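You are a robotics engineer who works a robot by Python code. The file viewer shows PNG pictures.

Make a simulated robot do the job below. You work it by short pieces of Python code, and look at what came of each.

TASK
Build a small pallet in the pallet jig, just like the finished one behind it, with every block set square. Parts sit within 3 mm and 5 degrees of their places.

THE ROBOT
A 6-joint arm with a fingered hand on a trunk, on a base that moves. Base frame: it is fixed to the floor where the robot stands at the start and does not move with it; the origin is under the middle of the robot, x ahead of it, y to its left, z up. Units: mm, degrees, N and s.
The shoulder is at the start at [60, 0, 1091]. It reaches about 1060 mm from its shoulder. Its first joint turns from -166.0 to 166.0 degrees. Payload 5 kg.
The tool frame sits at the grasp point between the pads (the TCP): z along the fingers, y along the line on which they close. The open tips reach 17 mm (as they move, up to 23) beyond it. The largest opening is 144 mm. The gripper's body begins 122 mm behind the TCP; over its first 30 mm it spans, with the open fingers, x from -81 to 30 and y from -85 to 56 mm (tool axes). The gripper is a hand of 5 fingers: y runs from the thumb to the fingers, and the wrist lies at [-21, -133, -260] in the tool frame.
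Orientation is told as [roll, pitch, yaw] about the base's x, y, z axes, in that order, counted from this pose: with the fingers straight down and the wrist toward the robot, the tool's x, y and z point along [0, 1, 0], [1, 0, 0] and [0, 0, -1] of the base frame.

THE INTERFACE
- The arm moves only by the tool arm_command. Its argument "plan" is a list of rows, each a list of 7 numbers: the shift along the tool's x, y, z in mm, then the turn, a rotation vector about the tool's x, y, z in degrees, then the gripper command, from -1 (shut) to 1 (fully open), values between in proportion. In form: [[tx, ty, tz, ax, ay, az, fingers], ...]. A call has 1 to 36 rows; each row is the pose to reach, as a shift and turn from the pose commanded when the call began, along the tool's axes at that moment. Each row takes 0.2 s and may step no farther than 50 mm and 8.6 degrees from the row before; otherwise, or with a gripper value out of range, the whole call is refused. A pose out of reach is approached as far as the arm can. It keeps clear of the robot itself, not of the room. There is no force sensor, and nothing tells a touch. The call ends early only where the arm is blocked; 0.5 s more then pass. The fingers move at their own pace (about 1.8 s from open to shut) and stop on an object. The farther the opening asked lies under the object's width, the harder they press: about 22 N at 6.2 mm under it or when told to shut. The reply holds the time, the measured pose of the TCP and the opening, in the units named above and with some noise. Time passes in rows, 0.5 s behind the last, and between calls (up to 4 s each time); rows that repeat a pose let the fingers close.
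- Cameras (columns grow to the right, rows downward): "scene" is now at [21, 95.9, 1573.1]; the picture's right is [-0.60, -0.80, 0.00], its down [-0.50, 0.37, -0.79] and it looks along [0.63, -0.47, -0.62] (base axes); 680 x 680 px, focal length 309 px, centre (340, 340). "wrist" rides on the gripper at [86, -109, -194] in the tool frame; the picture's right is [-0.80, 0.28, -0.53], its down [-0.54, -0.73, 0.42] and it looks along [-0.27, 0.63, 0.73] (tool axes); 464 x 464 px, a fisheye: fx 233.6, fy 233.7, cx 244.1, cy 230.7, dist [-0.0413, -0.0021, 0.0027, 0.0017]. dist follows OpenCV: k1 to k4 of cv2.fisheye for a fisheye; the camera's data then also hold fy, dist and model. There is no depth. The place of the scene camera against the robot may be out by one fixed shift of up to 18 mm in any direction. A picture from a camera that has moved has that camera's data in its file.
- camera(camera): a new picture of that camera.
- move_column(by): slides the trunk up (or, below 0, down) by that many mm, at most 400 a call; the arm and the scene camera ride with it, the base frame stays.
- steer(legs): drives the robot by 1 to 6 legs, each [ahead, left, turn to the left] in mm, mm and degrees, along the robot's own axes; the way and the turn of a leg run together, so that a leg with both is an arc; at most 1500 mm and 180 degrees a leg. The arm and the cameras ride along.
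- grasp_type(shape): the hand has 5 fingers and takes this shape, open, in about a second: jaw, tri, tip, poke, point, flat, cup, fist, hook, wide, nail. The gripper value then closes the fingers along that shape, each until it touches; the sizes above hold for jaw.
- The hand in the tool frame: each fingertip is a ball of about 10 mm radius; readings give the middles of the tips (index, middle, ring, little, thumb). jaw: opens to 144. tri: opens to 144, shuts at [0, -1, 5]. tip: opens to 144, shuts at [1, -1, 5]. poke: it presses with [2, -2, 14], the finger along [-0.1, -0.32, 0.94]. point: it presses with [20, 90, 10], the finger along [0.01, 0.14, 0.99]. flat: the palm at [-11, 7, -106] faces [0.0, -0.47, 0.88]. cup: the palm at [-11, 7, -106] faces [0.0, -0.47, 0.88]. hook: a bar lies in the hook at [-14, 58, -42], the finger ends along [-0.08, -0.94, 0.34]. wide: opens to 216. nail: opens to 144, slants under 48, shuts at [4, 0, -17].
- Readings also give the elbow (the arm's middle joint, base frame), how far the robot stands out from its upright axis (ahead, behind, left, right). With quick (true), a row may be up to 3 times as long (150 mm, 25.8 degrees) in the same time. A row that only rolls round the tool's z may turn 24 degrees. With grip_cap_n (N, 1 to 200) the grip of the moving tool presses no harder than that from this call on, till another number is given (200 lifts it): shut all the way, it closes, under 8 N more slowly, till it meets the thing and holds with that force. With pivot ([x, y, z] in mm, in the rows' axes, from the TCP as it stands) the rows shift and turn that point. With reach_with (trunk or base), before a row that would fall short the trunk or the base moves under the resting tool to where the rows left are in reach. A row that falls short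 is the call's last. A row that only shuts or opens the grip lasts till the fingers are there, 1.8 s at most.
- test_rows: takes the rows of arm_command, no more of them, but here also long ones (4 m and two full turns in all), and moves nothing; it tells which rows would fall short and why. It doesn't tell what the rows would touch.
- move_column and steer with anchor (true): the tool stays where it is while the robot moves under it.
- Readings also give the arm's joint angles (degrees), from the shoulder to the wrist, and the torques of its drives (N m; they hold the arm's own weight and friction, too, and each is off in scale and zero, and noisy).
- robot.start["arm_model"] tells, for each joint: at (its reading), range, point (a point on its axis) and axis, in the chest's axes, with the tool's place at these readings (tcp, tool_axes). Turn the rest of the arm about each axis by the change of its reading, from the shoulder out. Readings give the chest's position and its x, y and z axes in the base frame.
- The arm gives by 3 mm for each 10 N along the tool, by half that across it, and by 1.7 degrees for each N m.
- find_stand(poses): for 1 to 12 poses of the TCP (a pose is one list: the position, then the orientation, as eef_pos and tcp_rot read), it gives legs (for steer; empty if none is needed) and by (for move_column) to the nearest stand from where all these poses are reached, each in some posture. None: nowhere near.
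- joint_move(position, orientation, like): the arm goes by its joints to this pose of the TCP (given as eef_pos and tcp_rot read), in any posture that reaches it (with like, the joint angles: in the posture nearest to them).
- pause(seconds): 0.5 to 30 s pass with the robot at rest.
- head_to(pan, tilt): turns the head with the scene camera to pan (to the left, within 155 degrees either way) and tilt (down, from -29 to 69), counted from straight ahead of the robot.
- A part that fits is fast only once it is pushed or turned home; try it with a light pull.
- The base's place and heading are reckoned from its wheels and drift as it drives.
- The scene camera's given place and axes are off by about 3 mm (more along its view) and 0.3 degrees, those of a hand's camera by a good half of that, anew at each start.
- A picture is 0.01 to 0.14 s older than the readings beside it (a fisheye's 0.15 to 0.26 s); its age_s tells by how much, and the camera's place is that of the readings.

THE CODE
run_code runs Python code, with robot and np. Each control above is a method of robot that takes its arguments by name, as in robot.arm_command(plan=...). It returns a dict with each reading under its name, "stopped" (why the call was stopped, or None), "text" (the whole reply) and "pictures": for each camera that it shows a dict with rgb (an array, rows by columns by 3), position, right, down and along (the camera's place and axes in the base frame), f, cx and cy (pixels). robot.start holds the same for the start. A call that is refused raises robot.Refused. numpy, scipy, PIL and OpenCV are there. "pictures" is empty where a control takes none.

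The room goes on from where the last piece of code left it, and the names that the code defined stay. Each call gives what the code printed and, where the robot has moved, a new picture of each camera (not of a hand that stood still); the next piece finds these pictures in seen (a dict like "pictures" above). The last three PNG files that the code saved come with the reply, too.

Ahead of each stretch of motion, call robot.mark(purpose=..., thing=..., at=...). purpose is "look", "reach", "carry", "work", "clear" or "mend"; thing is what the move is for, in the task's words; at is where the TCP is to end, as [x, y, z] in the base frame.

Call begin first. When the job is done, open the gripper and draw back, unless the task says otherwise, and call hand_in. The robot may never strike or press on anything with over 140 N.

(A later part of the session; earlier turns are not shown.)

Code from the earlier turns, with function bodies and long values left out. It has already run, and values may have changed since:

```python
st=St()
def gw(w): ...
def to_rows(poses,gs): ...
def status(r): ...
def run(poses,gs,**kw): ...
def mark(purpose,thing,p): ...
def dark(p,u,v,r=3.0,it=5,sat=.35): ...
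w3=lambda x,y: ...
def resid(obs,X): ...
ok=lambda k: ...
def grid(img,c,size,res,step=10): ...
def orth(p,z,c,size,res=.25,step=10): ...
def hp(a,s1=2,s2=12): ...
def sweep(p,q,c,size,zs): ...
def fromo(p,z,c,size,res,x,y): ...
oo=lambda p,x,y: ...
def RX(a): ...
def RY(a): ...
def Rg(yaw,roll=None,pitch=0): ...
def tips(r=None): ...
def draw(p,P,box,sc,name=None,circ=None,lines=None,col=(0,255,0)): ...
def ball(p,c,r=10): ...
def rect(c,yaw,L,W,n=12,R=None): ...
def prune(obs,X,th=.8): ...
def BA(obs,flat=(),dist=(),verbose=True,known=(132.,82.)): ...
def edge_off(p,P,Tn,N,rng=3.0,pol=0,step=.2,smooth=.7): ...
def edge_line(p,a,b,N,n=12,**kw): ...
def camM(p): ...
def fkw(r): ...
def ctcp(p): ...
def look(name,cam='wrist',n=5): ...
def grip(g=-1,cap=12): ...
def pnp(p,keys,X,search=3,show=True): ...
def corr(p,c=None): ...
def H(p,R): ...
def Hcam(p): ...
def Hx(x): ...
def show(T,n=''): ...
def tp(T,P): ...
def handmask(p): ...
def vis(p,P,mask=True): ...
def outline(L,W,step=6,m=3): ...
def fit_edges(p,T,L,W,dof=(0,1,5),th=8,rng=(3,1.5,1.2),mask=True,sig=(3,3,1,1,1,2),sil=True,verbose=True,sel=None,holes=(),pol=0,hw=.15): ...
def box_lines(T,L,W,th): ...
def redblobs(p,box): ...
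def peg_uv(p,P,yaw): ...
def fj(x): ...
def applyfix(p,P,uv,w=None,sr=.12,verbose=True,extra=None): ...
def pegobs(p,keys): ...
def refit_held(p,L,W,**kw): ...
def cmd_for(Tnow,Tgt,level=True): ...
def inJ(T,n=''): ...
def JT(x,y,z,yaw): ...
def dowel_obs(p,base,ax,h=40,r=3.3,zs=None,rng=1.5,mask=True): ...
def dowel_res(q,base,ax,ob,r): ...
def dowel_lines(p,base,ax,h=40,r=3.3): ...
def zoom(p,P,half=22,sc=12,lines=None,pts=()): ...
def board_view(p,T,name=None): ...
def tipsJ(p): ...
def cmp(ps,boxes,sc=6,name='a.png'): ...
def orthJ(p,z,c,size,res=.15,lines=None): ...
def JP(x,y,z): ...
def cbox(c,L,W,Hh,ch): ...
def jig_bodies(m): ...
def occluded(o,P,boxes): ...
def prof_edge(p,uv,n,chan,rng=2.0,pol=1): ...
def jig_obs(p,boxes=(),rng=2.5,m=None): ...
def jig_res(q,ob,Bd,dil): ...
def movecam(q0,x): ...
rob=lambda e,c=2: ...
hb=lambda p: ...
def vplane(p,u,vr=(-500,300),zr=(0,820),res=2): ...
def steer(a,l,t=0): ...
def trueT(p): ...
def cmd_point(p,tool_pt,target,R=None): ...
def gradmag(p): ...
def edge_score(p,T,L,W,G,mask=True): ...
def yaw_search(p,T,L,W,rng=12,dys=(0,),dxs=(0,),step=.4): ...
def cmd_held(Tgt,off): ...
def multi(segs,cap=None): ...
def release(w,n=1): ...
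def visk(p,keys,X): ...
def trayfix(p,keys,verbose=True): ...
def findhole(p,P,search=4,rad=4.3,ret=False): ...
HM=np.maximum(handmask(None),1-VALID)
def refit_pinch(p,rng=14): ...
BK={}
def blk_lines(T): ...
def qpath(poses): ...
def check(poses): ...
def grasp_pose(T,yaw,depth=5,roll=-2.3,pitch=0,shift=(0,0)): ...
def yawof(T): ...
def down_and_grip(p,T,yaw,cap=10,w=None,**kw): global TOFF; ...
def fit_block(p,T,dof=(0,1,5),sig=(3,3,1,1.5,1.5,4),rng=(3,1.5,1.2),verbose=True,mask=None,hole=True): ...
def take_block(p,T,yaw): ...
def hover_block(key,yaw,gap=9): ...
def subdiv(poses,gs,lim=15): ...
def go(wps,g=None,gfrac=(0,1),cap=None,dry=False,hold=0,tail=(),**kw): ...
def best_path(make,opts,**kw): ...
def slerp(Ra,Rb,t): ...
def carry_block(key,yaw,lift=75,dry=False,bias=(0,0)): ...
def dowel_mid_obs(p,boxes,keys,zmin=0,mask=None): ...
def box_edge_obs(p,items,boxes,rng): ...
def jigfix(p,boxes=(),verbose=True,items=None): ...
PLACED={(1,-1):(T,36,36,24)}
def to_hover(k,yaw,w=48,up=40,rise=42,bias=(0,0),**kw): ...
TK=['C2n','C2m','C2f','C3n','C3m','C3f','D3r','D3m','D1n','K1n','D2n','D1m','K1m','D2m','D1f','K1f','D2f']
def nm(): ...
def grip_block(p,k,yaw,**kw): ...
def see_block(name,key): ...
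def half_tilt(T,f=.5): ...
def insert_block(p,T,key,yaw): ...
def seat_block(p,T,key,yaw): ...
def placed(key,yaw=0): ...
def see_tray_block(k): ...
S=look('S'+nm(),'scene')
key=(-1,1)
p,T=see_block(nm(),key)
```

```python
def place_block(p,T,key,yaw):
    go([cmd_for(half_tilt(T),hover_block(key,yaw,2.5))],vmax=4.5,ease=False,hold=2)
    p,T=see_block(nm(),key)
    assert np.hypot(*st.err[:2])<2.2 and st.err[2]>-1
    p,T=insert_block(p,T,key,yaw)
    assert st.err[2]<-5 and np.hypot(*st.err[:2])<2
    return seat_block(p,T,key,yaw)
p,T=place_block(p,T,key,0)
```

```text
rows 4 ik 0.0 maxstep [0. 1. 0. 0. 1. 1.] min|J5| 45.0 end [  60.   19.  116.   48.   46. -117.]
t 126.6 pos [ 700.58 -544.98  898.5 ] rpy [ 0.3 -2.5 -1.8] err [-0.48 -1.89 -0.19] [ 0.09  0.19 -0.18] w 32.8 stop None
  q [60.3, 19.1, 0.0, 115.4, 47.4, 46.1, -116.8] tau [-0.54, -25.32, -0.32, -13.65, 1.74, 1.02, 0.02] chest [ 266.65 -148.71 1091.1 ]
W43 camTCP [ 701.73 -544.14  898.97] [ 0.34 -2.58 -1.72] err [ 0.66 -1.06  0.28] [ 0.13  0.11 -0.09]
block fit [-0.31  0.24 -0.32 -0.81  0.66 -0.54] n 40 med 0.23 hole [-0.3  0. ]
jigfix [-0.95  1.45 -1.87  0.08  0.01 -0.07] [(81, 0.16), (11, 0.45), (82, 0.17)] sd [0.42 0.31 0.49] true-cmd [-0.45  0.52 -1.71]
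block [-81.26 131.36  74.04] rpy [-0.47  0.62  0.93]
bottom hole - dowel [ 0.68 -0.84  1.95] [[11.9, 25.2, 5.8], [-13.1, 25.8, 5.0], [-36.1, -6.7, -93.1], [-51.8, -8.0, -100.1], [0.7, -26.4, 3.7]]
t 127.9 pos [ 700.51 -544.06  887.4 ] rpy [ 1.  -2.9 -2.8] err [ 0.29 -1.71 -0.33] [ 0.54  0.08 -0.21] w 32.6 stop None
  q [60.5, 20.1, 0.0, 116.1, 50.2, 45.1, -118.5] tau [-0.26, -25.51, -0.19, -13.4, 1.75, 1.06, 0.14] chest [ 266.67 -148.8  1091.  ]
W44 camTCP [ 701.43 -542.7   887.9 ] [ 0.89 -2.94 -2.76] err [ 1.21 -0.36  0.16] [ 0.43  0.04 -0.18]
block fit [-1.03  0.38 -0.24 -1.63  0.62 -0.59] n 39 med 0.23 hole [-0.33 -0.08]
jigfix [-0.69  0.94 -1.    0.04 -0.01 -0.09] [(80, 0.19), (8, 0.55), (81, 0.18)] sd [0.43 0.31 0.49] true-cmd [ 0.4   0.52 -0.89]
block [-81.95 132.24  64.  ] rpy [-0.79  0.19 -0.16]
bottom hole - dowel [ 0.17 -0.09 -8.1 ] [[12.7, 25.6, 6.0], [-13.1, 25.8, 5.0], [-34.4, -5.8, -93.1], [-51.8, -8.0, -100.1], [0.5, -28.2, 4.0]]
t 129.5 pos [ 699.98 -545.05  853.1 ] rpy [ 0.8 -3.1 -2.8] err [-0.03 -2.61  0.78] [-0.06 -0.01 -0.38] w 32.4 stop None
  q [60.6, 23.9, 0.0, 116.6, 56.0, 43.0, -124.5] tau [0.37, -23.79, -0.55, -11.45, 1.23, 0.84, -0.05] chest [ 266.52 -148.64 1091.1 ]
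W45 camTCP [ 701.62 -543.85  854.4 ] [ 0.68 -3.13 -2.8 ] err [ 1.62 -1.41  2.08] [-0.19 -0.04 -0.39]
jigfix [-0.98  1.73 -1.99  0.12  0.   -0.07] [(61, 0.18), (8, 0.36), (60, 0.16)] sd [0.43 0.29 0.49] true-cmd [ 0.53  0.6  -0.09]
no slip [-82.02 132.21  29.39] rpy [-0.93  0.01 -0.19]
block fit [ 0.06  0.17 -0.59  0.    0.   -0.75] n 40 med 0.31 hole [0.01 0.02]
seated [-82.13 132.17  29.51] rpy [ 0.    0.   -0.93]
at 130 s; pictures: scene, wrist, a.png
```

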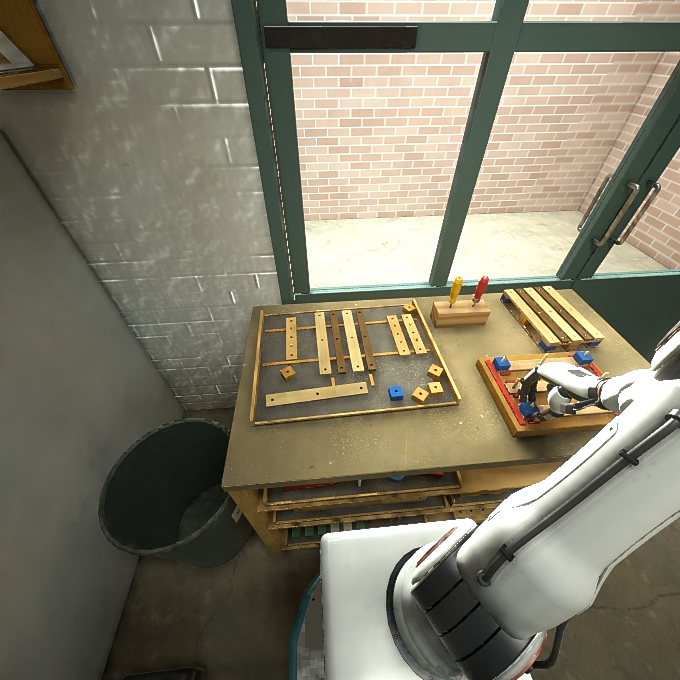

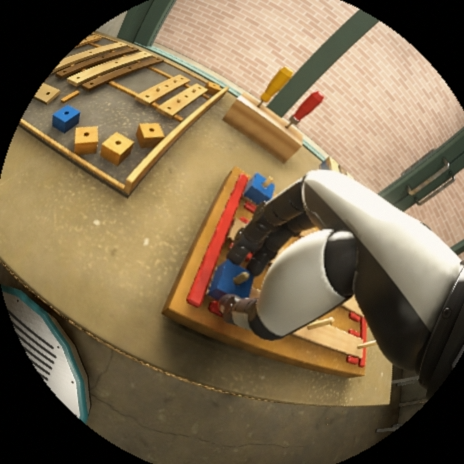

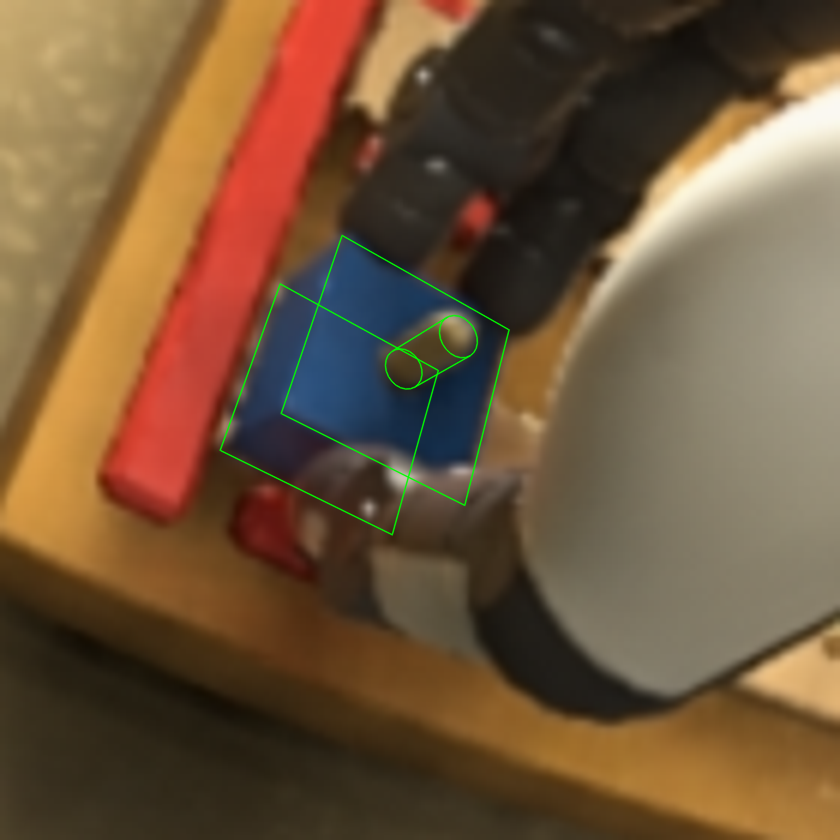

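```python
placed(key);release(48);st.thing='plain block';TOFF=np.array([2.,.5,-.5])
r=to_hover('p2',45.7,w=44,depth=4)
TK=['C2n','C2m','C2f','C3n','C3m','C3f','D3r','D3m','D3l','D1n','K1n','D2n','D1m','K1m','D2m','D1f','K1f','D2f','b1','p4','p3','p1']
p=see_tray_block('p2')
```

```text
t 131.0 pos [ 701.63 -544.66  851.4 ] rpy [ 0.7 -3.  -2.8] err [ 1.63 -2.21 -0.92] [-0.16  0.09 -0.39] w 49.0 stop None
  q [60.6, 24.1, 0.0, 116.6, 56.3, 42.8, -124.7] tau [-0.27, -26.42, -0.6, -12.36, 1.47, 1.3, 0.11] chest [ 266.55 -148.74 1091.1 ]
rows 12 ik 0.0 maxstep [4. 3. 1. 5. 3. 4.] min|J5| 43.0 end [  32.   22.  119.   44.   54. -137.]
t 133.7 pos [ 801.42 -275.21  852.6 ] rpy [-0.1 -2.3 45.8] err [ 1.28 -0.59 -1.92] [-0.07 -0.07  0.1 ] w 45.6 stop None
  q [31.3, 22.5, 0.0, 118.5, 44.1, 54.4, -137.0] tau [0.32, -23.53, -0.52, -11.47, 1.75, 1.73, 0.06] chest [ 266.89 -148.84 1090.9 ]
W46 camTCP [ 802.86 -274.51  853.54] [-0.1  -2.4  45.76] err [ 2.73  0.11 -0.99] [ 0.   -0.14  0.06]
fix [ 0.54  0.25 -0.51 -0.06  0.07 -0.03] res px [0.07 0.39 0.23 0.05 0.08 0.18 0.15 0.36 0.36 0.4  0.13]
['D3r', 'D3m', 'D3l', 'D1n', 'K1n', 'D2n', 'D1m', 'K1m', 'D1f', 'b1', 'p1'] true-cmd [ 3.08  0.09 -1.68]
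block fit [-0.84  0.03  0.    0.    0.   -1.14] n 41 med 0.16 hole [-0.03  0.  ]
p2 [ 801.18 -275.06  813.  ] rpy [ 0.    0.   44.58]
at 134 s; pictures: scene, wrist, a.png
```

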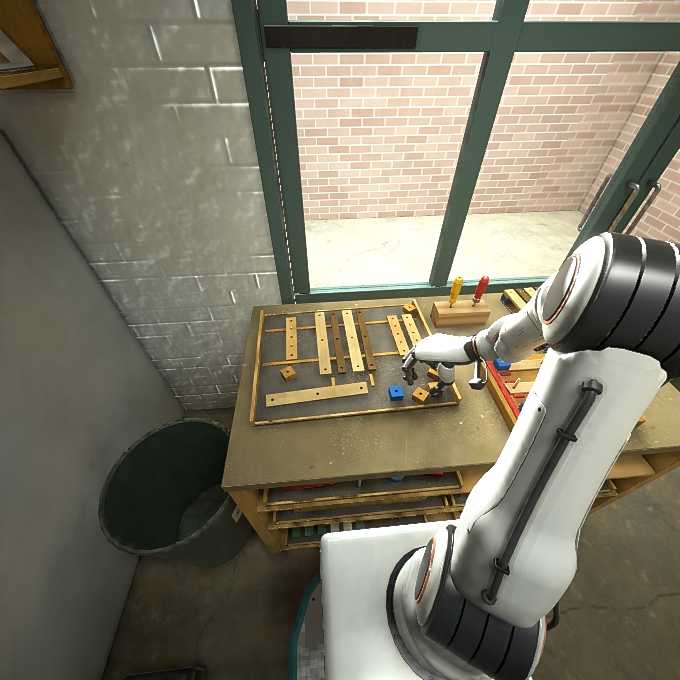

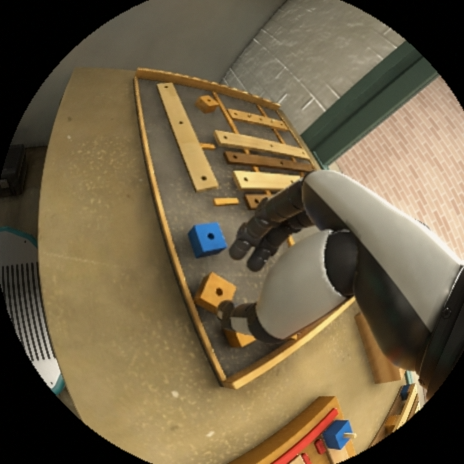

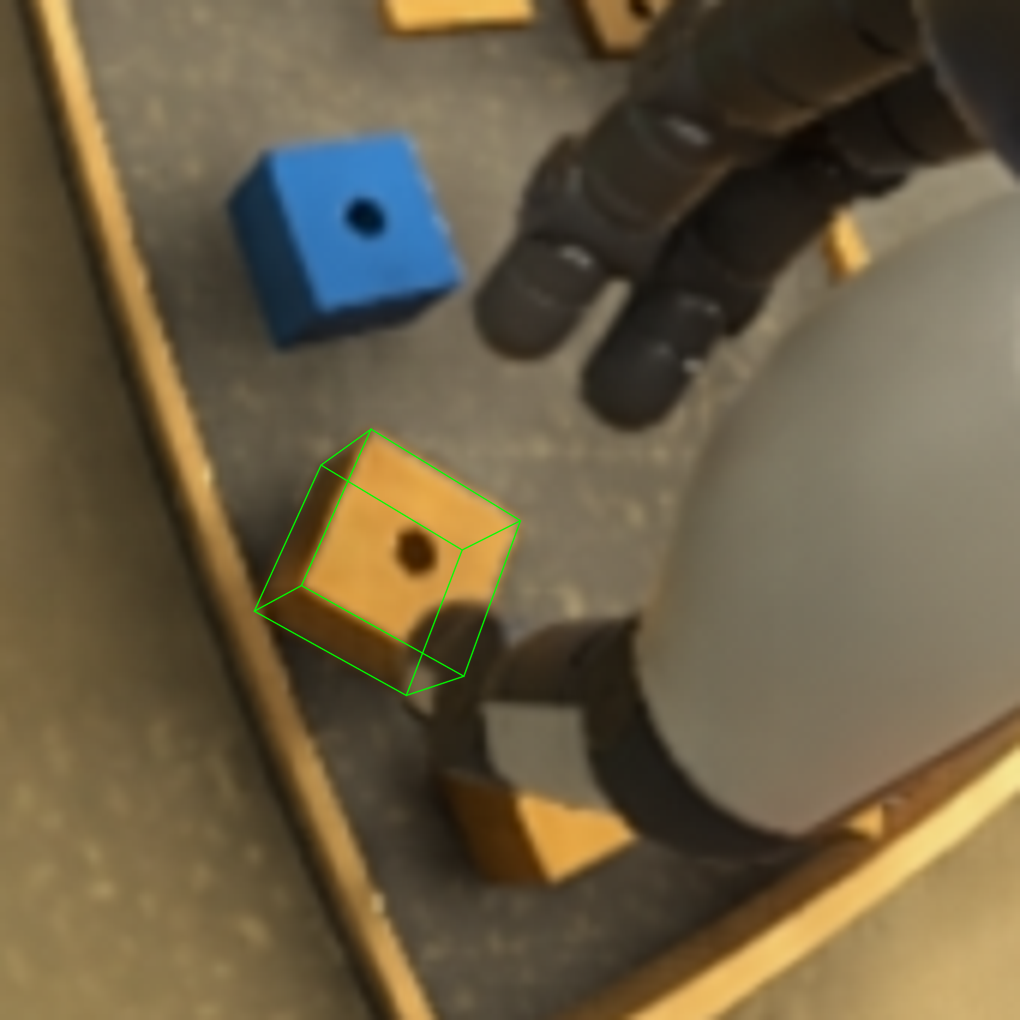

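```python
q,T=grip_block(p,'p2',45,depth=5,w=42.5)
assert 28<st.r['gripper_width']<36
JOFF=np.array([0,.7,-1.5]);key=(1,0)
r=carry_block(key,0)
p,T=see_block(nm(),key)
```

```text
rows 6 ik 0.0 maxstep [0. 2. 1. 2. 1. 2.] min|J5| 51.0 end [  32.   27.  119.   50.   51. -142.]
t 136.3 pos [ 800.3 -274.3  816.4] rpy [ 0.  -2.3 44.9] err [1.85 0.5  1.7 ] [-0.  -0.  -0.1] w 32.0 stop None
  q [31.4, 26.8, 0.0, 119.2, 49.7, 51.0, -141.5] tau [-0.06, -25.14, -0.65, -10.51, 1.52, 1.61, 0.09] chest [ 266.92 -148.94 1090.9 ]
[[12.8, 25.2, 5.4], [-12.4, 25.7, 5.1], [-35.0, -10.3, -84.2], [-51.7, -11.5, -94.5], [0.5, -26.8, 3.6]]
W47 camTCP [ 800.67 -273.1   815.79] [ 0.13 -2.29 44.78] err [2.22 1.7  1.09] [ 0.09  0.1  -0.21]
fix [-0.19 -0.74 -0.56 -0.04  0.01 -0.15] res px [0.21 0.29 0.12 0.15 0.1  0.07 0.23 0.32 0.4  0.1  0.34 0.17]
['D3r', 'D3m', 'D3l', 'D1n', 'K1n', 'D2n', 'D1m', 'K1m', 'D1f', 'K1f', 'b1', 'p1'] true-cmd [2.06 0.48 0.5 ]
block fit [ 1.87  0.5   0.    0.    0.   -0.55] n 39 med 0.15 hole [-0.06  0.09]
block [ 802.16 -273.39  813.  ] rpy [ 0.    0.   44.03]
in tool [-0.51  1.75  2.27] rpy [179.86  -2.26  90.61]
rows 15 ik 0.0 maxstep [3. 4. 7. 4. 2. 5.] min|J5| 51.0 end [ 54.  47.  69.  29.  56. -95.]
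t 140.3 pos [ 861.16 -675.85  903.5 ] rpy [ 0.2 -2.1 -0.4] err [-0.07 -0.43 -1.  ] [ 0.09  0.16 -0.11] w 32.0 stop None
  q [53.9, 47.0, 0.0, 68.8, 28.8, 55.9, -94.4] tau [-0.31, -37.64, -0.56, -16.37, 1.91, 0.35, 0.19] chest [ 267.69 -149.75 1091.3 ]
W48 camTCP [ 860.61 -674.45  904.02] [ 0.28 -2.17 -0.43] err [-0.62  0.97 -0.48] [ 0.17  0.09 -0.14]
block fit [-0.42 -0.66 -0.08  0.07  0.54  0.38] n 39 med 0.17 hole [-0.08  0.01]
jigfix [-0.25  0.63 -2.27 -0.03 -0.02 -0.08] [(118, 0.13), (30, 0.59), (191, 0.28)] sd [0.32 0.33 0.2 ] true-cmd [-0.92  1.34 -2.65]
block [80.84  0.26 79.86] rpy [0.21 0.61 0.15]
bottom hole - dowel [-1.61  0.05  7.76] [[11.7, 24.5, 5.2], [-12.7, 24.9, 5.1], [-35.7, -6.3, -93.7], [-52.1, -8.0, -100.6], [0.5, -26.8, 3.6]]
at 140 s; pictures: scene, wrist, b.png, a.png
```

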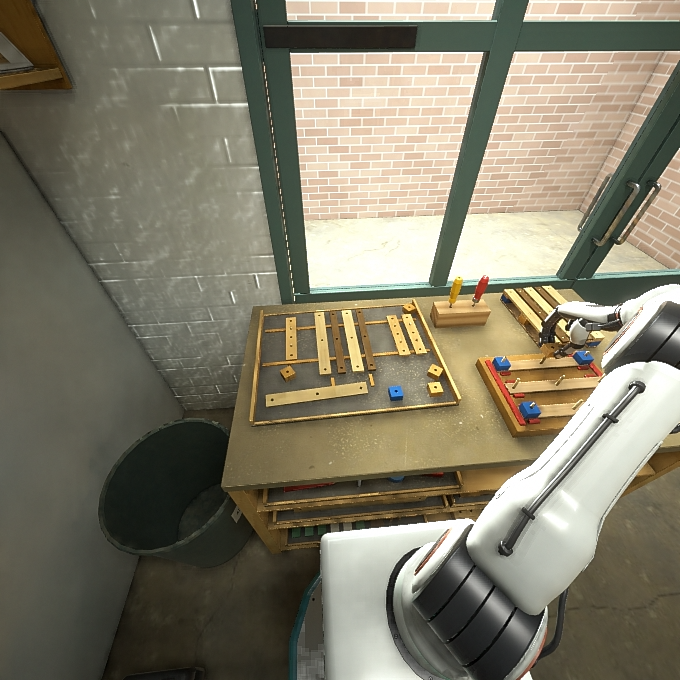

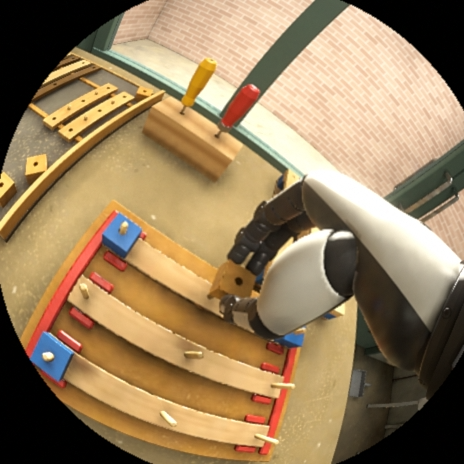

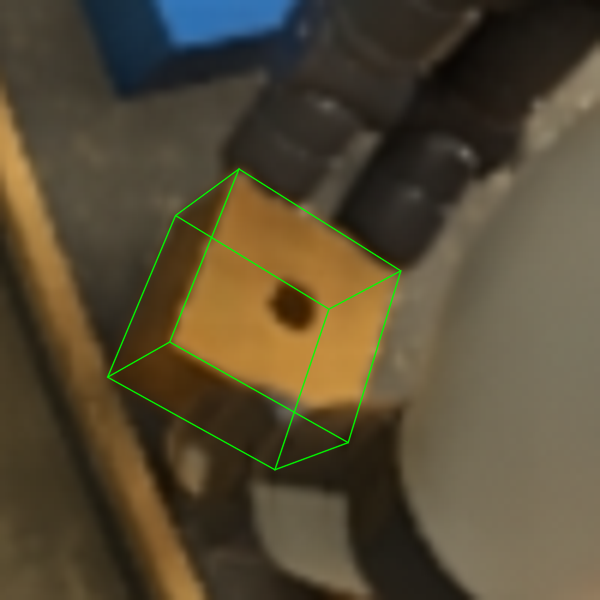

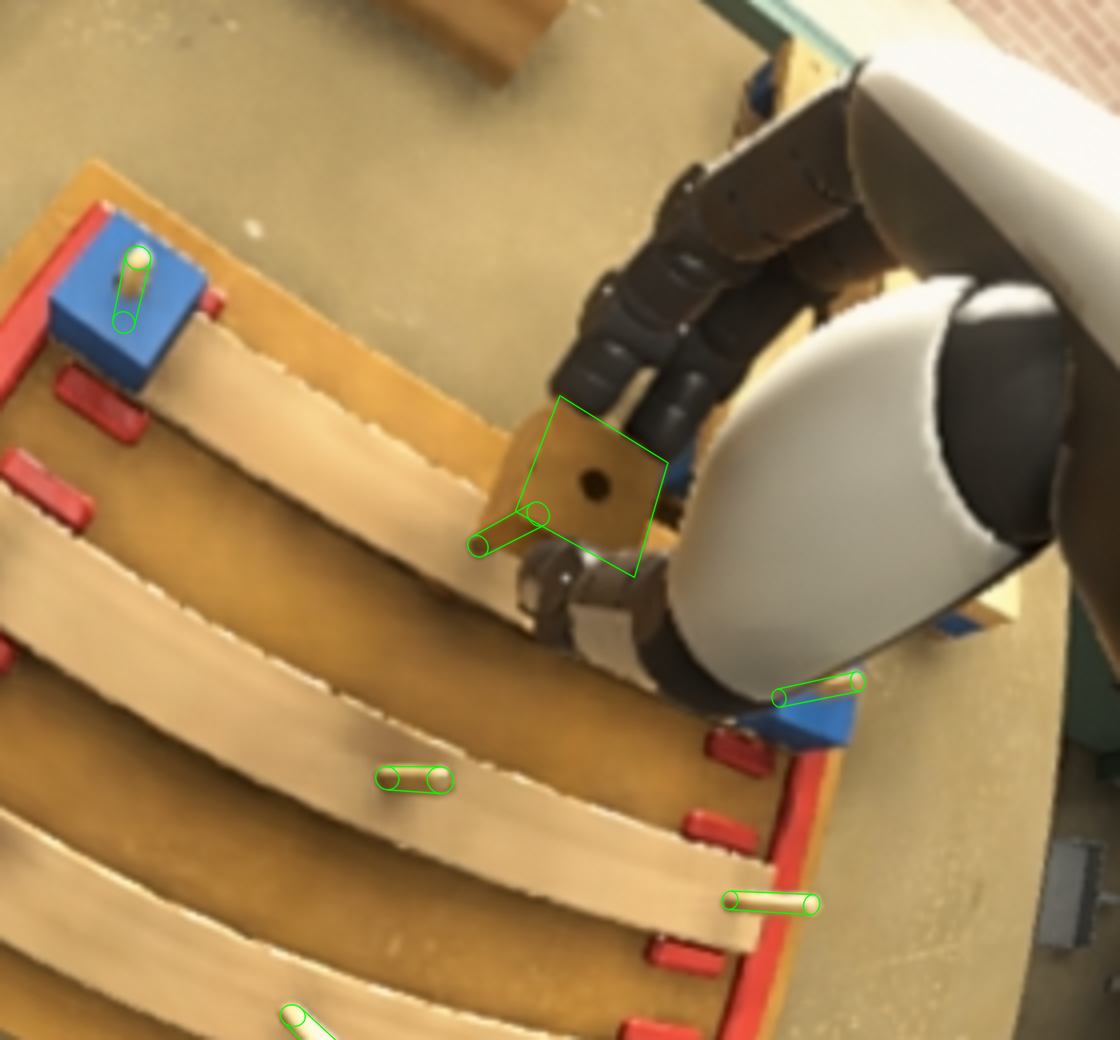

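```python
p,T=place_block(p,T,key,0)
```

```text
rows 4 ik 0.0 maxstep [0. 0. 0. 1. 1. 1.] min|J5| 55.0 end [ 54.  47.  69.  30.  55. -95.]
t 141.2 pos [ 862.38 -676.42  898.6 ] rpy [ 0.3 -2.7 -0.4] err [-0.31 -0.98 -0.64] [ 0.29 -0.14  0.05] w 32.0 stop None
  q [53.9, 47.4, 0.0, 69.2, 30.1, 55.3, -95.3] tau [-0.05, -37.89, -0.07, -16.77, 2.0, 0.25, 0.02] chest [ 267.69 -149.75 1091.3 ]
W49 camTCP [ 862.56 -673.74  897.87] [ 0.17 -2.66 -0.41] err [-0.13  1.69 -1.37] [ 0.17 -0.1   0.03]
block fit [-0.53 -0.69  0.04  0.04  0.12 -0.3 ] n 39 med 0.31 hole [-0.03  0.02]
jigfix [-0.72  0.39 -1.16  0.02  0.   -0.12] [(117, 0.14), (36, 0.46), (189, 0.26)] sd [0.31 0.32 0.2 ] true-cmd [-1.03  1.9  -2.57]
block [82.09  0.8  74.82] rpy [ 0.13 -0.28 -0.54]
bottom hole - dowel [0.01 0.55 2.72] [[11.7, 24.5, 5.2], [-12.7, 24.9, 5.1], [-35.7, -6.3, -93.7], [-52.1, -8.0, -100.6], [0.5, -26.8, 3.6]]
t 142.6 pos [ 863.95 -677.82  886.3 ] rpy [ 0.2 -2.5  0.1] err [ 1.2  -1.86 -1.22] [ 0.25 -0.08  0.  ] w 32.0 stop None
  q [53.9, 48.8, 0.0, 68.3, 30.4, 55.2, -96.1] tau [0.09, -38.41, -0.31, -16.18, 2.17, 0.17, 0.13] chest [ 267.72 -149.84 1091.3 ]
W50 camTCP [ 865.07 -675.37  886.55] [ 0.26 -2.62  0.12] err [ 2.31  0.59 -0.97] [ 0.31 -0.19  0.02]
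block fit [-0.48 -0.91 -0.08  0.6   0.66  0.47] n 39 med 0.29 hole [-0.02  0.05]
jigfix [-1.24  1.66  1.08 -0.07  0.04 -0.09] [(115, 0.16), (35, 0.68), (191, 0.33)] sd [0.3  0.31 0.19] true-cmd [0.81 1.84 0.16]
block [84.07  0.04 65.7 ] rpy [0.67 0.35 0.8 ]
bottom hole - dowel [ 1.72  0.02 -6.4 ] [[11.7, 24.5, 5.2], [-12.7, 24.9, 5.1], [-35.7, -6.3, -93.7], [-52.1, -8.0, -100.6], [0.5, -26.8, 3.6]]
t 144.2 pos [ 861.95 -678.43  853.  ] rpy [-0.3 -2.5 -0.9] err [ 0.99 -2.66  2.59] [ 0.09  0.09 -0.22] w 32.2 stop None
  q [53.8, 50.7, 0.0, 70.1, 34.0, 50.9, -97.9] tau [-0.22, -35.09, 0.08, -14.42, 1.4, -0.03, 0.02] chest [ 267.41 -149.52 1091.3 ]
W51 camTCP [ 862.38 -676.82  852.17] [-0.2  -2.53 -0.89] err [ 1.43 -1.05  1.76] [ 0.19  0.06 -0.2 ]
jigfix [-0.11  2.07 -1.02 -0.07  0.02 -0.12] [(104, 0.12), (34, 0.44), (184, 0.34)] sd [0.25 0.26 0.17] true-cmd [1.06 0.55 0.82]
no slip [82.5  -1.12 29.27] rpy [ 0.21  0.41 -0.26]
block fit [ 0.04 -0.82 -0.43  0.    0.    0.22] n 39 med 0.2 hole [ 0.  -0.1]
seated [82.23 -0.52 29.67] rpy [ 0.    0.   -0.03]
at 144 s; pictures: scene, wrist, a.png
```

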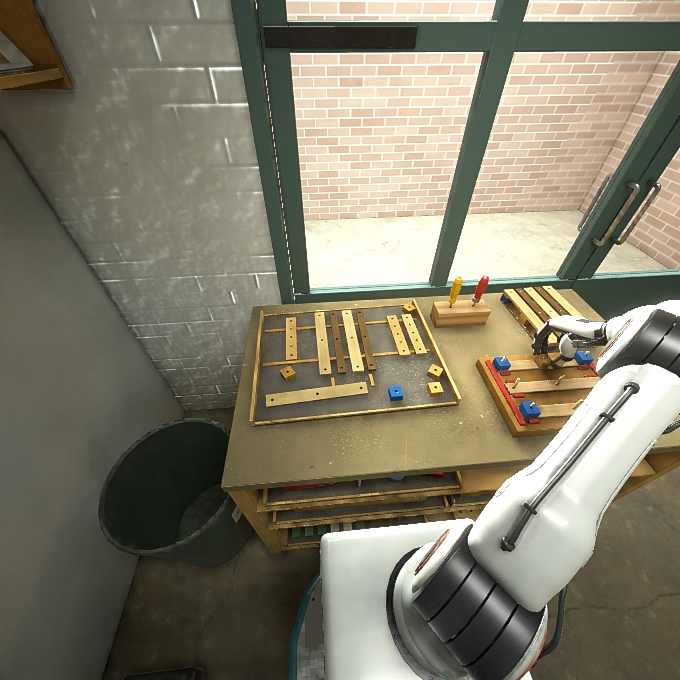

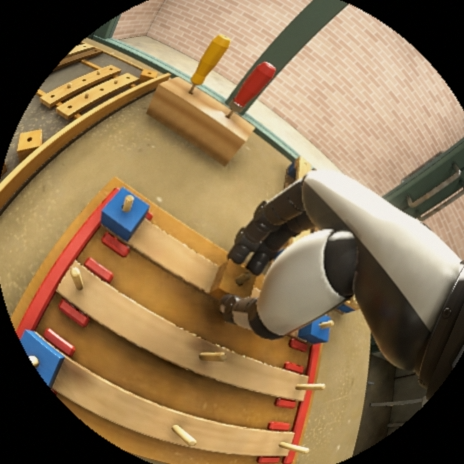

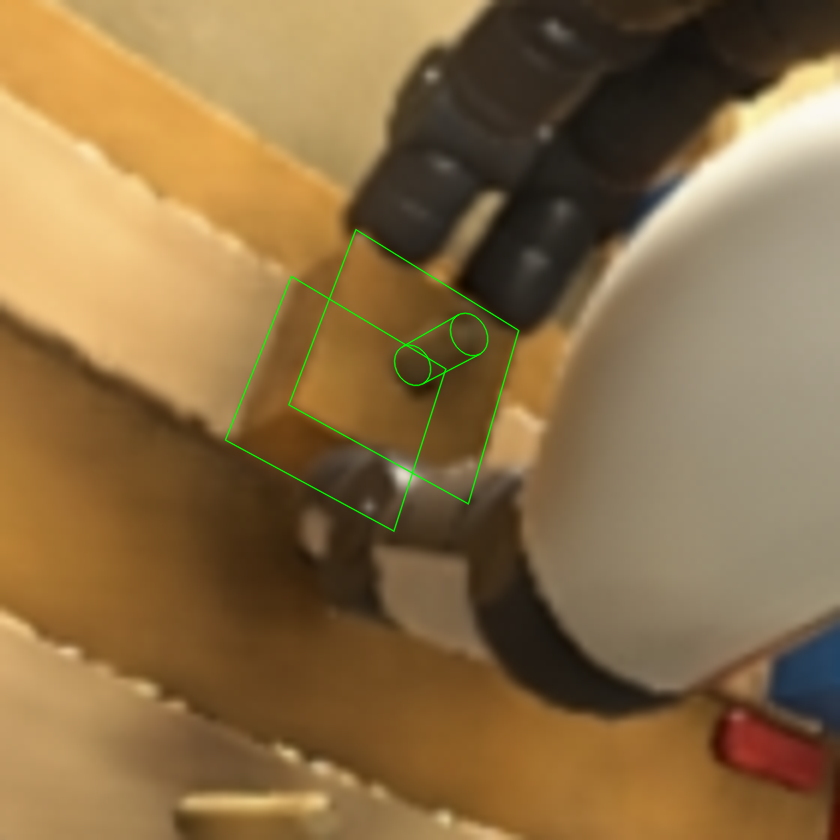

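```python
placed(key);release(48);st.thing='blue block'
TK.remove('b1')
r=to_hover('b1',91,w=48,depth=5)
p=see_tray_block('b1')
```

```text
t 145.7 pos [ 862.65 -678.01  850.5 ] rpy [-0.1 -2.4 -0.9] err [ 1.7  -2.24  0.09] [ 0.29  0.19 -0.21] w 47.9 stop None
  q [53.8, 50.8, 0.0, 70.2, 34.2, 50.8, -98.0] tau [-0.23, -38.39, -0.63, -16.1, 1.87, 0.31, 0.14] chest [ 267.69 -149.75 1091.3 ]
rows 18 ik 0.0 maxstep [4. 3. 4. 2. 4. 7.] min|J5| 51.0 end [  21.   33.  101.   16.   81. -158.]
t 150.1 pos [ 819.28 -206.03  855.4 ] rpy [ 0.3 -2.6 90.9] err [ 4.33 -0.69  0.7 ] [ 0.29  0.3  -0.09] w 48.1 stop None
  q [20.7, 33.8, 0.0, 99.6, 15.5, 82.1, -157.4] tau [0.1, -28.45, -0.59, -12.23, 1.79, 1.97, 0.09] chest [ 268.61 -148.63 1091.5 ]
W52 camTCP [ 820.26 -205.24  854.54] [ 0.34 -2.61 90.93] err [ 5.31  0.11 -0.16] [ 0.31  0.34 -0.05]
fix [ 0.23  0.03  0.37  0.01 -0.01 -0.05] res px [0.02 0.03 0.07 0.03 0.06 0.05 0.03 0.07 0.08]
['C2n', 'C2m', 'C2f', 'C3n', 'C3m', 'C3f', 'D3l', 'p4', 'p3'] true-cmd [5.68 0.09 0.25]
block fit [-0.21  0.29  0.    0.    0.   -0.31] n 42 med 0.11 hole [-0.01  0.01]
b1 [ 817.83 -205.47  813.  ] rpy [0.   0.   0.77]
at 150 s; pictures: scene, wrist, a.png
```

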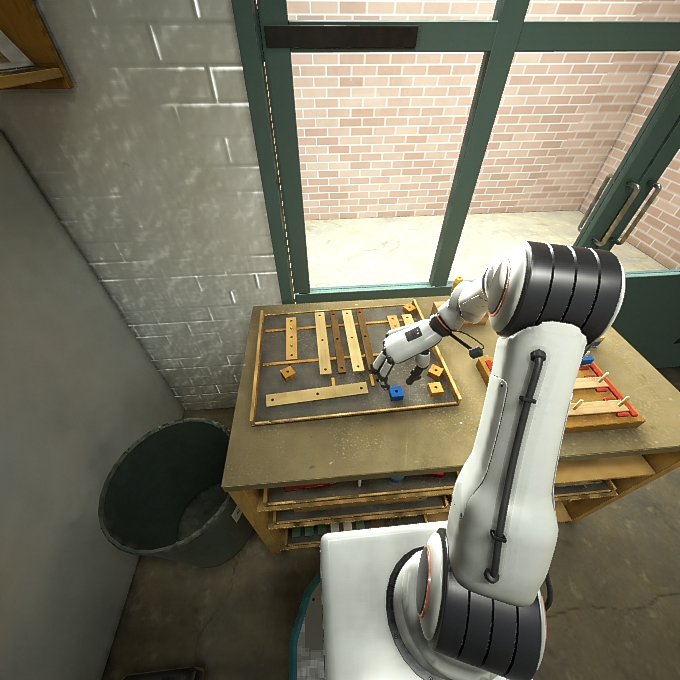

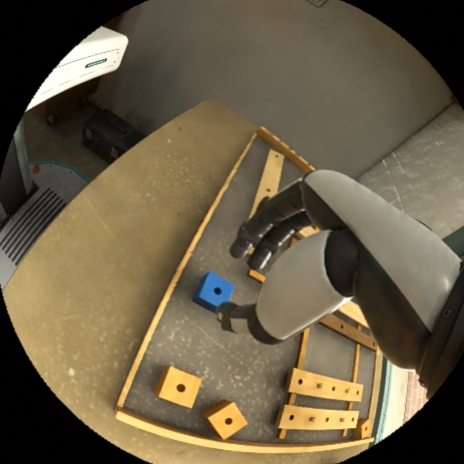

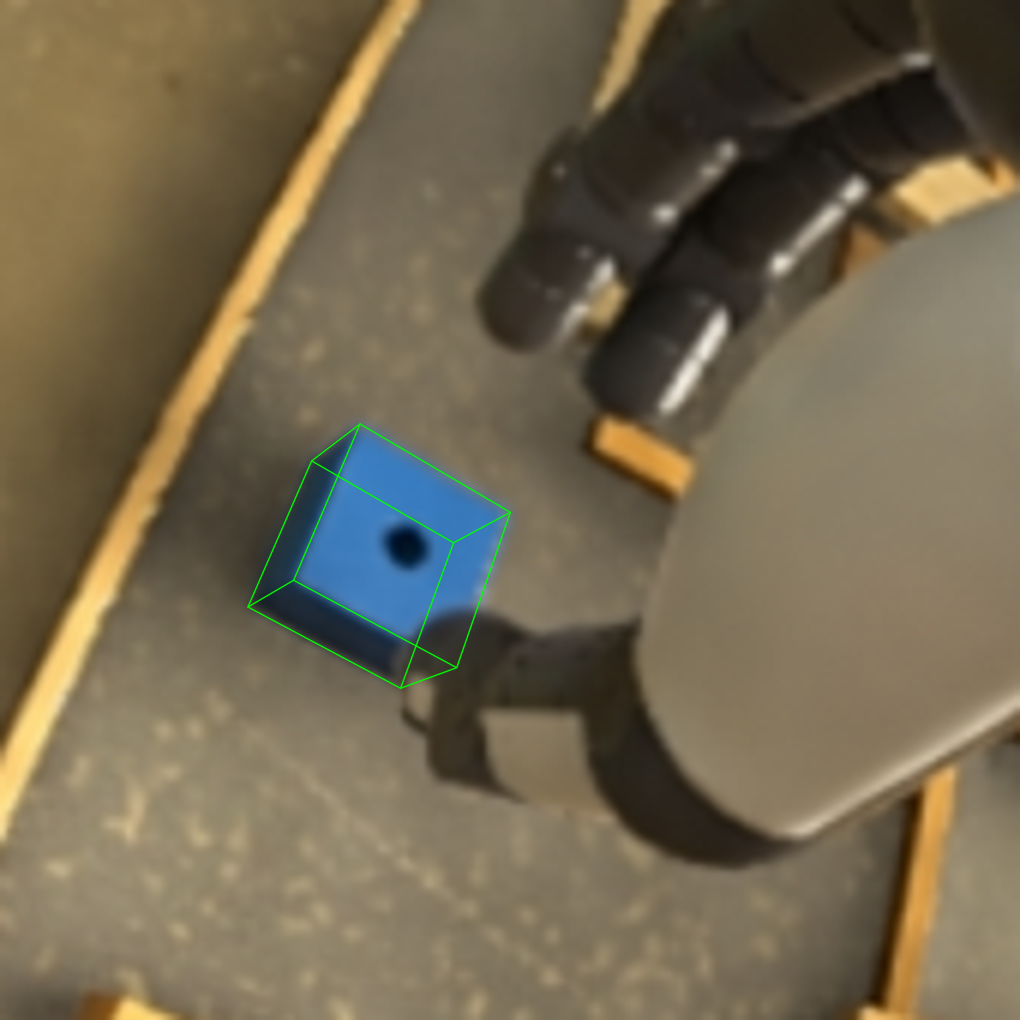

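```python
q,T=grip_block(p,'b1',90.8,depth=5.5,w=45)
assert 28<st.r['gripper_width']<36
key=(-1,-1)
r=carry_block(key,0)
p,T=see_block(nm(),key)
```

```text
rows 6 ik 0.0 maxstep [0. 1. 2. 1. 1. 0.] min|J5| 77.0 end [  21.   37.  102.   19.   77. -159.]
t 152.5 pos [ 816.2  -208.64  812.8 ] rpy [ 0.2 -2.5 90.9] err [ 4.06 -3.58  0.53] [0.2  0.2  0.11] w 33.7 stop None
  q [21.0, 37.8, 0.0, 100.3, 18.1, 77.7, -159.2] tau [-0.78, -28.48, -0.2, -10.65, 1.6, 2.06, 0.08] chest [ 268.61 -148.63 1091.6 ]
[[12.1, 26.2, 6.2], [-12.0, 25.3, 4.8], [-35.6, -10.0, -80.9], [-51.1, -12.2, -90.4], [-0.4, -27.9, 4.4]]
W53 camTCP [ 815.75 -207.04  813.04] [ 0.25 -2.6  90.94] err [ 3.61 -1.98  0.77] [0.3  0.25 0.15]
fix [ 0.6  -0.67 -0.65  0.04 -0.01 -0.08] res px [0.06 0.04 0.12 0.07 0.04 0.01 0.24 0.16 0.23 0.09]
['C2n', 'C2m', 'C2f', 'C3n', 'C3m', 'C3f', 'D3m', 'D3l', 'p4', 'p3'] true-cmd [ 4.43 -2.65  0.23]
block fit [-2.51  0.11  0.    0.    0.   -0.62] n 34 med 0.1 hole [0.04 0.04]
block [ 817.75 -207.97  813.  ] rpy [ 0.    0.   90.15]
in tool [-1.17 -0.26 -0.52] rpy [179.73  -2.64  90.72]
rows 20 ik 0.0 maxstep [5. 4. 7. 1. 2. 5.] min|J5| 75.0 end [  71.   56.   54.   22.   75. -110.]
t 157.4 pos [ 697.61 -806.95  902.8 ] rpy [ 0.2 -2.7 -0.4] err [ 0.71 -2.48  1.  ] [-0.04 -0.06 -0.21] w 32.5 stop None
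  q [71.0, 55.8, 0.0, 53.8, 21.7, 74.8, -109.6] tau [-0.54, -39.73, -0.13, -16.33, 2.32, 0.73, 0.17] chest [ 265.59 -150.39 1091.  ]
W54 camTCP [ 697.12 -804.89  900.79] [ 0.42 -2.7  -0.37] err [ 0.22 -0.42 -1.01] [ 0.18 -0.06 -0.17]
block fit [ 1.26 -0.23  0.14 -1.42 -0.09 -0.47] n 33 med 0.21 hole [-0.11 -0.02]
jigfix [-1.28 -0.42 -0.67 -0.01  0.01  0.01] [(69, 0.2), (30, 0.25), (217, 0.14)] sd [0.3  0.37 0.38] true-cmd [-1.06 -0.86 -1.68]
block [ -81.98 -133.82   81.06] rpy [-1.25 -0.14 -0.62]
bottom hole - dowel [ 0.27 -2.34  8.97] [[12.2, 24.9, 6.8], [-12.0, 25.3, 4.8], [-35.0, -7.4, -92.9], [-52.0, -8.2, -100.8], [0.0, -26.7, 4.0]]
at 157 s; pictures: scene, wrist, b.png, a.png
```

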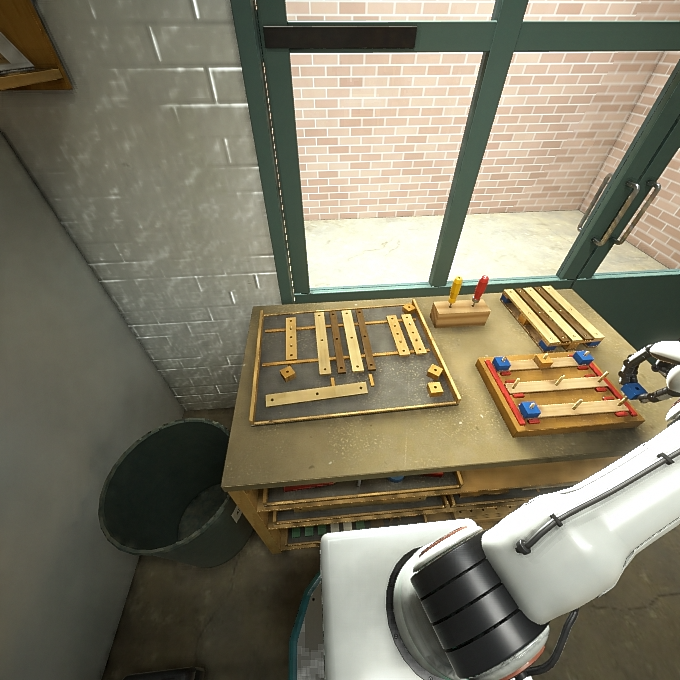

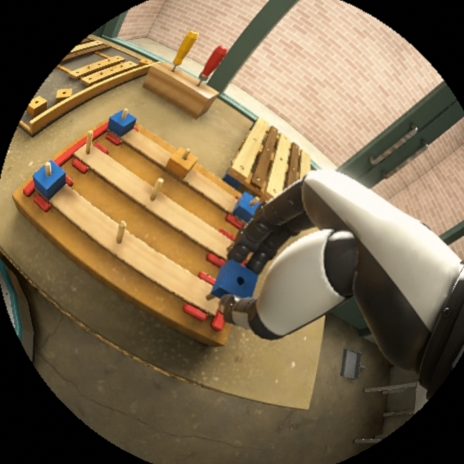

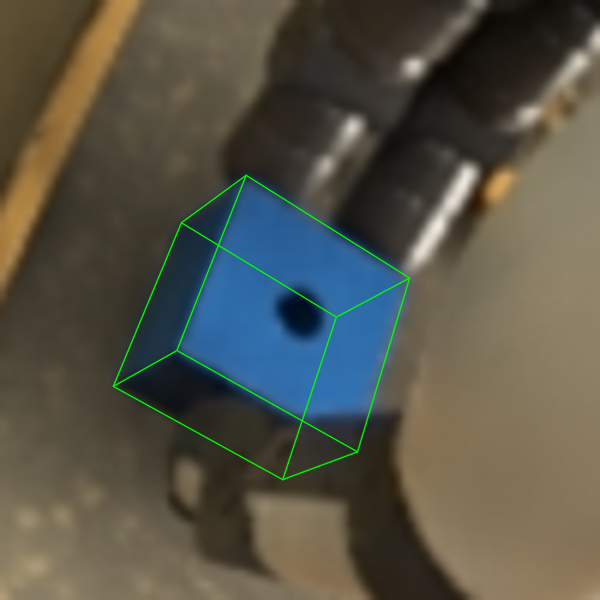

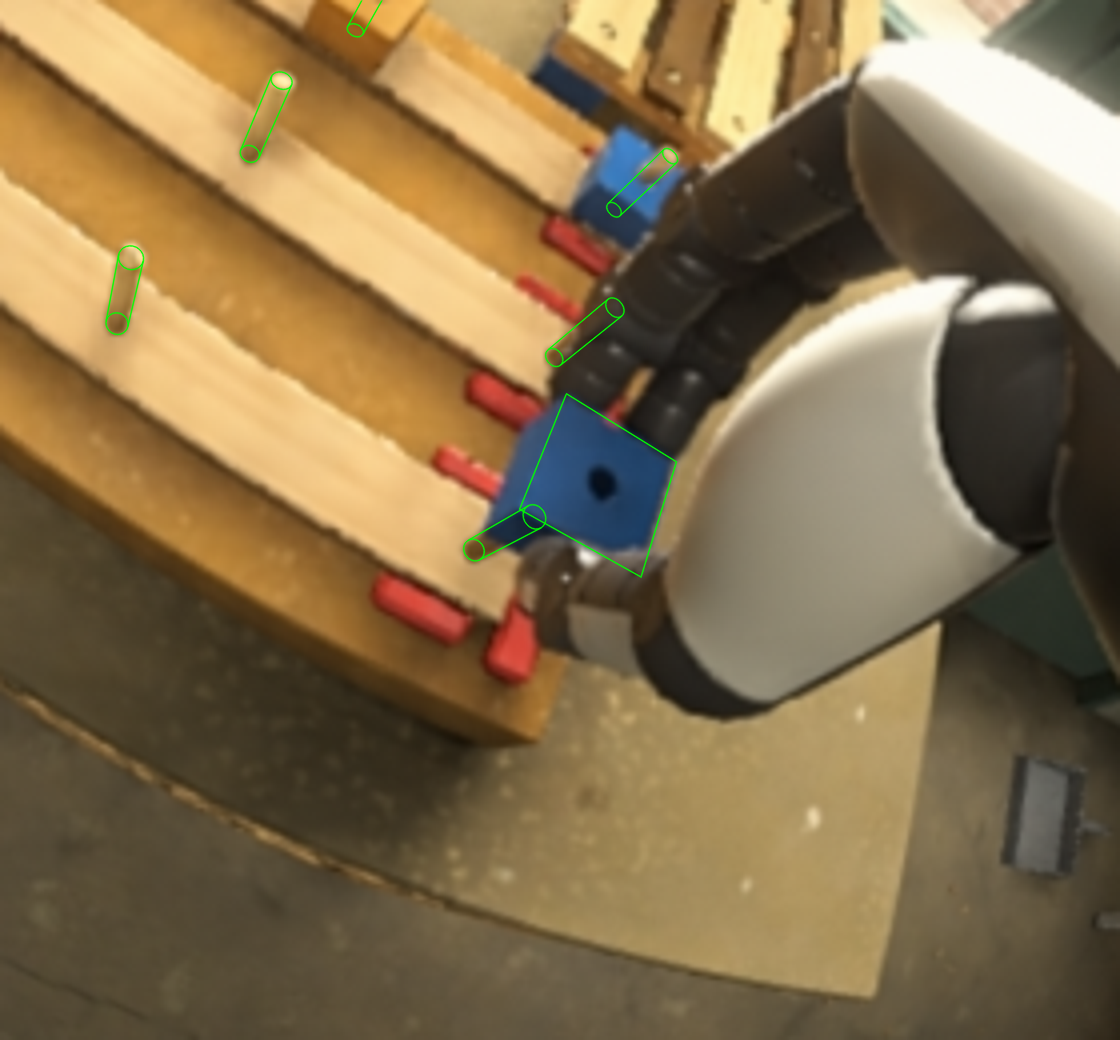

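```python
p,T=place_block(p,T,key,0)
```

```text
rows 4 ik 0.0 maxstep [0. 0. 0. 0. 0. 0.] min|J5| 75.0 end [  71.   56.   54.   22.   75. -110.]
t 158.2 pos [ 697.99 -803.39  896.5 ] rpy [ 1.  -2.6 -0. ] err [ 1.33 -0.99  1.14] [ 0.14 -0.01 -0.4 ] w 32.5 stop None
  q [71.0, 56.5, 0.0, 53.4, 21.7, 75.3, -110.1] tau [-0.13, -39.44, -0.09, -16.55, 2.37, 0.93, 0.11] chest [ 265.62 -150.48 1091.  ]
W55 camTCP [ 697.31 -803.72  895.29] [ 0.86 -2.72  0.12] err [ 0.65 -1.33 -0.07] [ 0.   -0.14 -0.29]
block fit [ 1.37 -0.24  0.1  -1.55  0.18 -0.36] n 33 med 0.22 hole [-0.1 -0. ]
jigfix [-0.58  1.58 -0.66  0.05 -0.01  0.02] [(63, 0.24), (30, 0.23), (215, 0.13)] sd [0.3  0.37 0.38] true-cmd [ 0.11  0.43 -0.8 ]
block [ -80.98 -130.44   75.45] rpy [-0.88  0.1  -0.01]
bottom hole - dowel [1.18 1.19 3.35] [[12.2, 24.9, 6.8], [-12.0, 25.3, 4.8], [-35.0, -7.4, -92.9], [-52.0, -8.2, -100.8], [0.0, -26.7, 4.0]]
t 159.9 pos [ 694.77 -804.47  883.3 ] rpy [ 1.4 -2.6 -0. ] err [-0.67 -0.72  0.27] [ 0.1   0.05 -0.39] w 1.5 stop None
  q [71.2, 57.7, 0.0, 53.2, 22.1, 75.1, -110.6] tau [-0.17, -40.37, -0.25, -16.48, 2.32, 0.99, 0.09] chest [ 265.62 -150.48 1091.  ]
W56 camTCP [ 696.3  -803.72  882.24] [ 1.47 -2.73  0.21] err [ 0.86  0.03 -0.78] [ 0.17 -0.08 -0.18]
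block fit [-1.17  0.62 -0.02 -0.82  0.4   6.26] n 35 med 0.43 hole [-0.47  0.4 ]
jigfix [-0.56  1.81 -0.96  0.06  0.01 -0.02] [(64, 0.21), (28, 0.28), (212, 0.14)] sd [0.28 0.35 0.37] true-cmd [ 0.24  2.   -1.84]
block [ -84.62 -129.41   61.95] rpy [0.48 0.25 6.7 ]
bottom hole - dowel [ -2.55   2.78 -10.15] [[12.7, 10.0, 5.6], [-12.2, 9.5, 6.5], [-36.8, -9.7, -80.3], [-51.2, -11.0, -88.2], [-0.6, -14.0, 3.8]]
Traceback (most recent call last):
  File "code77", line 2, in <module>
    p,T=place_block(p,T,key,0)
        ~~~~~~~~~~~^^^^^^^^^^^
  File "code71", line 7, in place_block
    assert st.err[2]<-5 and np.hypot(*st.err[:2])<2
           ^^^^^^^^^^^^^^^^^^^^^^^^^^^^^^^^^^^^^^^^
AssertionError
at 160 s; pictures: scene, wrist, a.png
```

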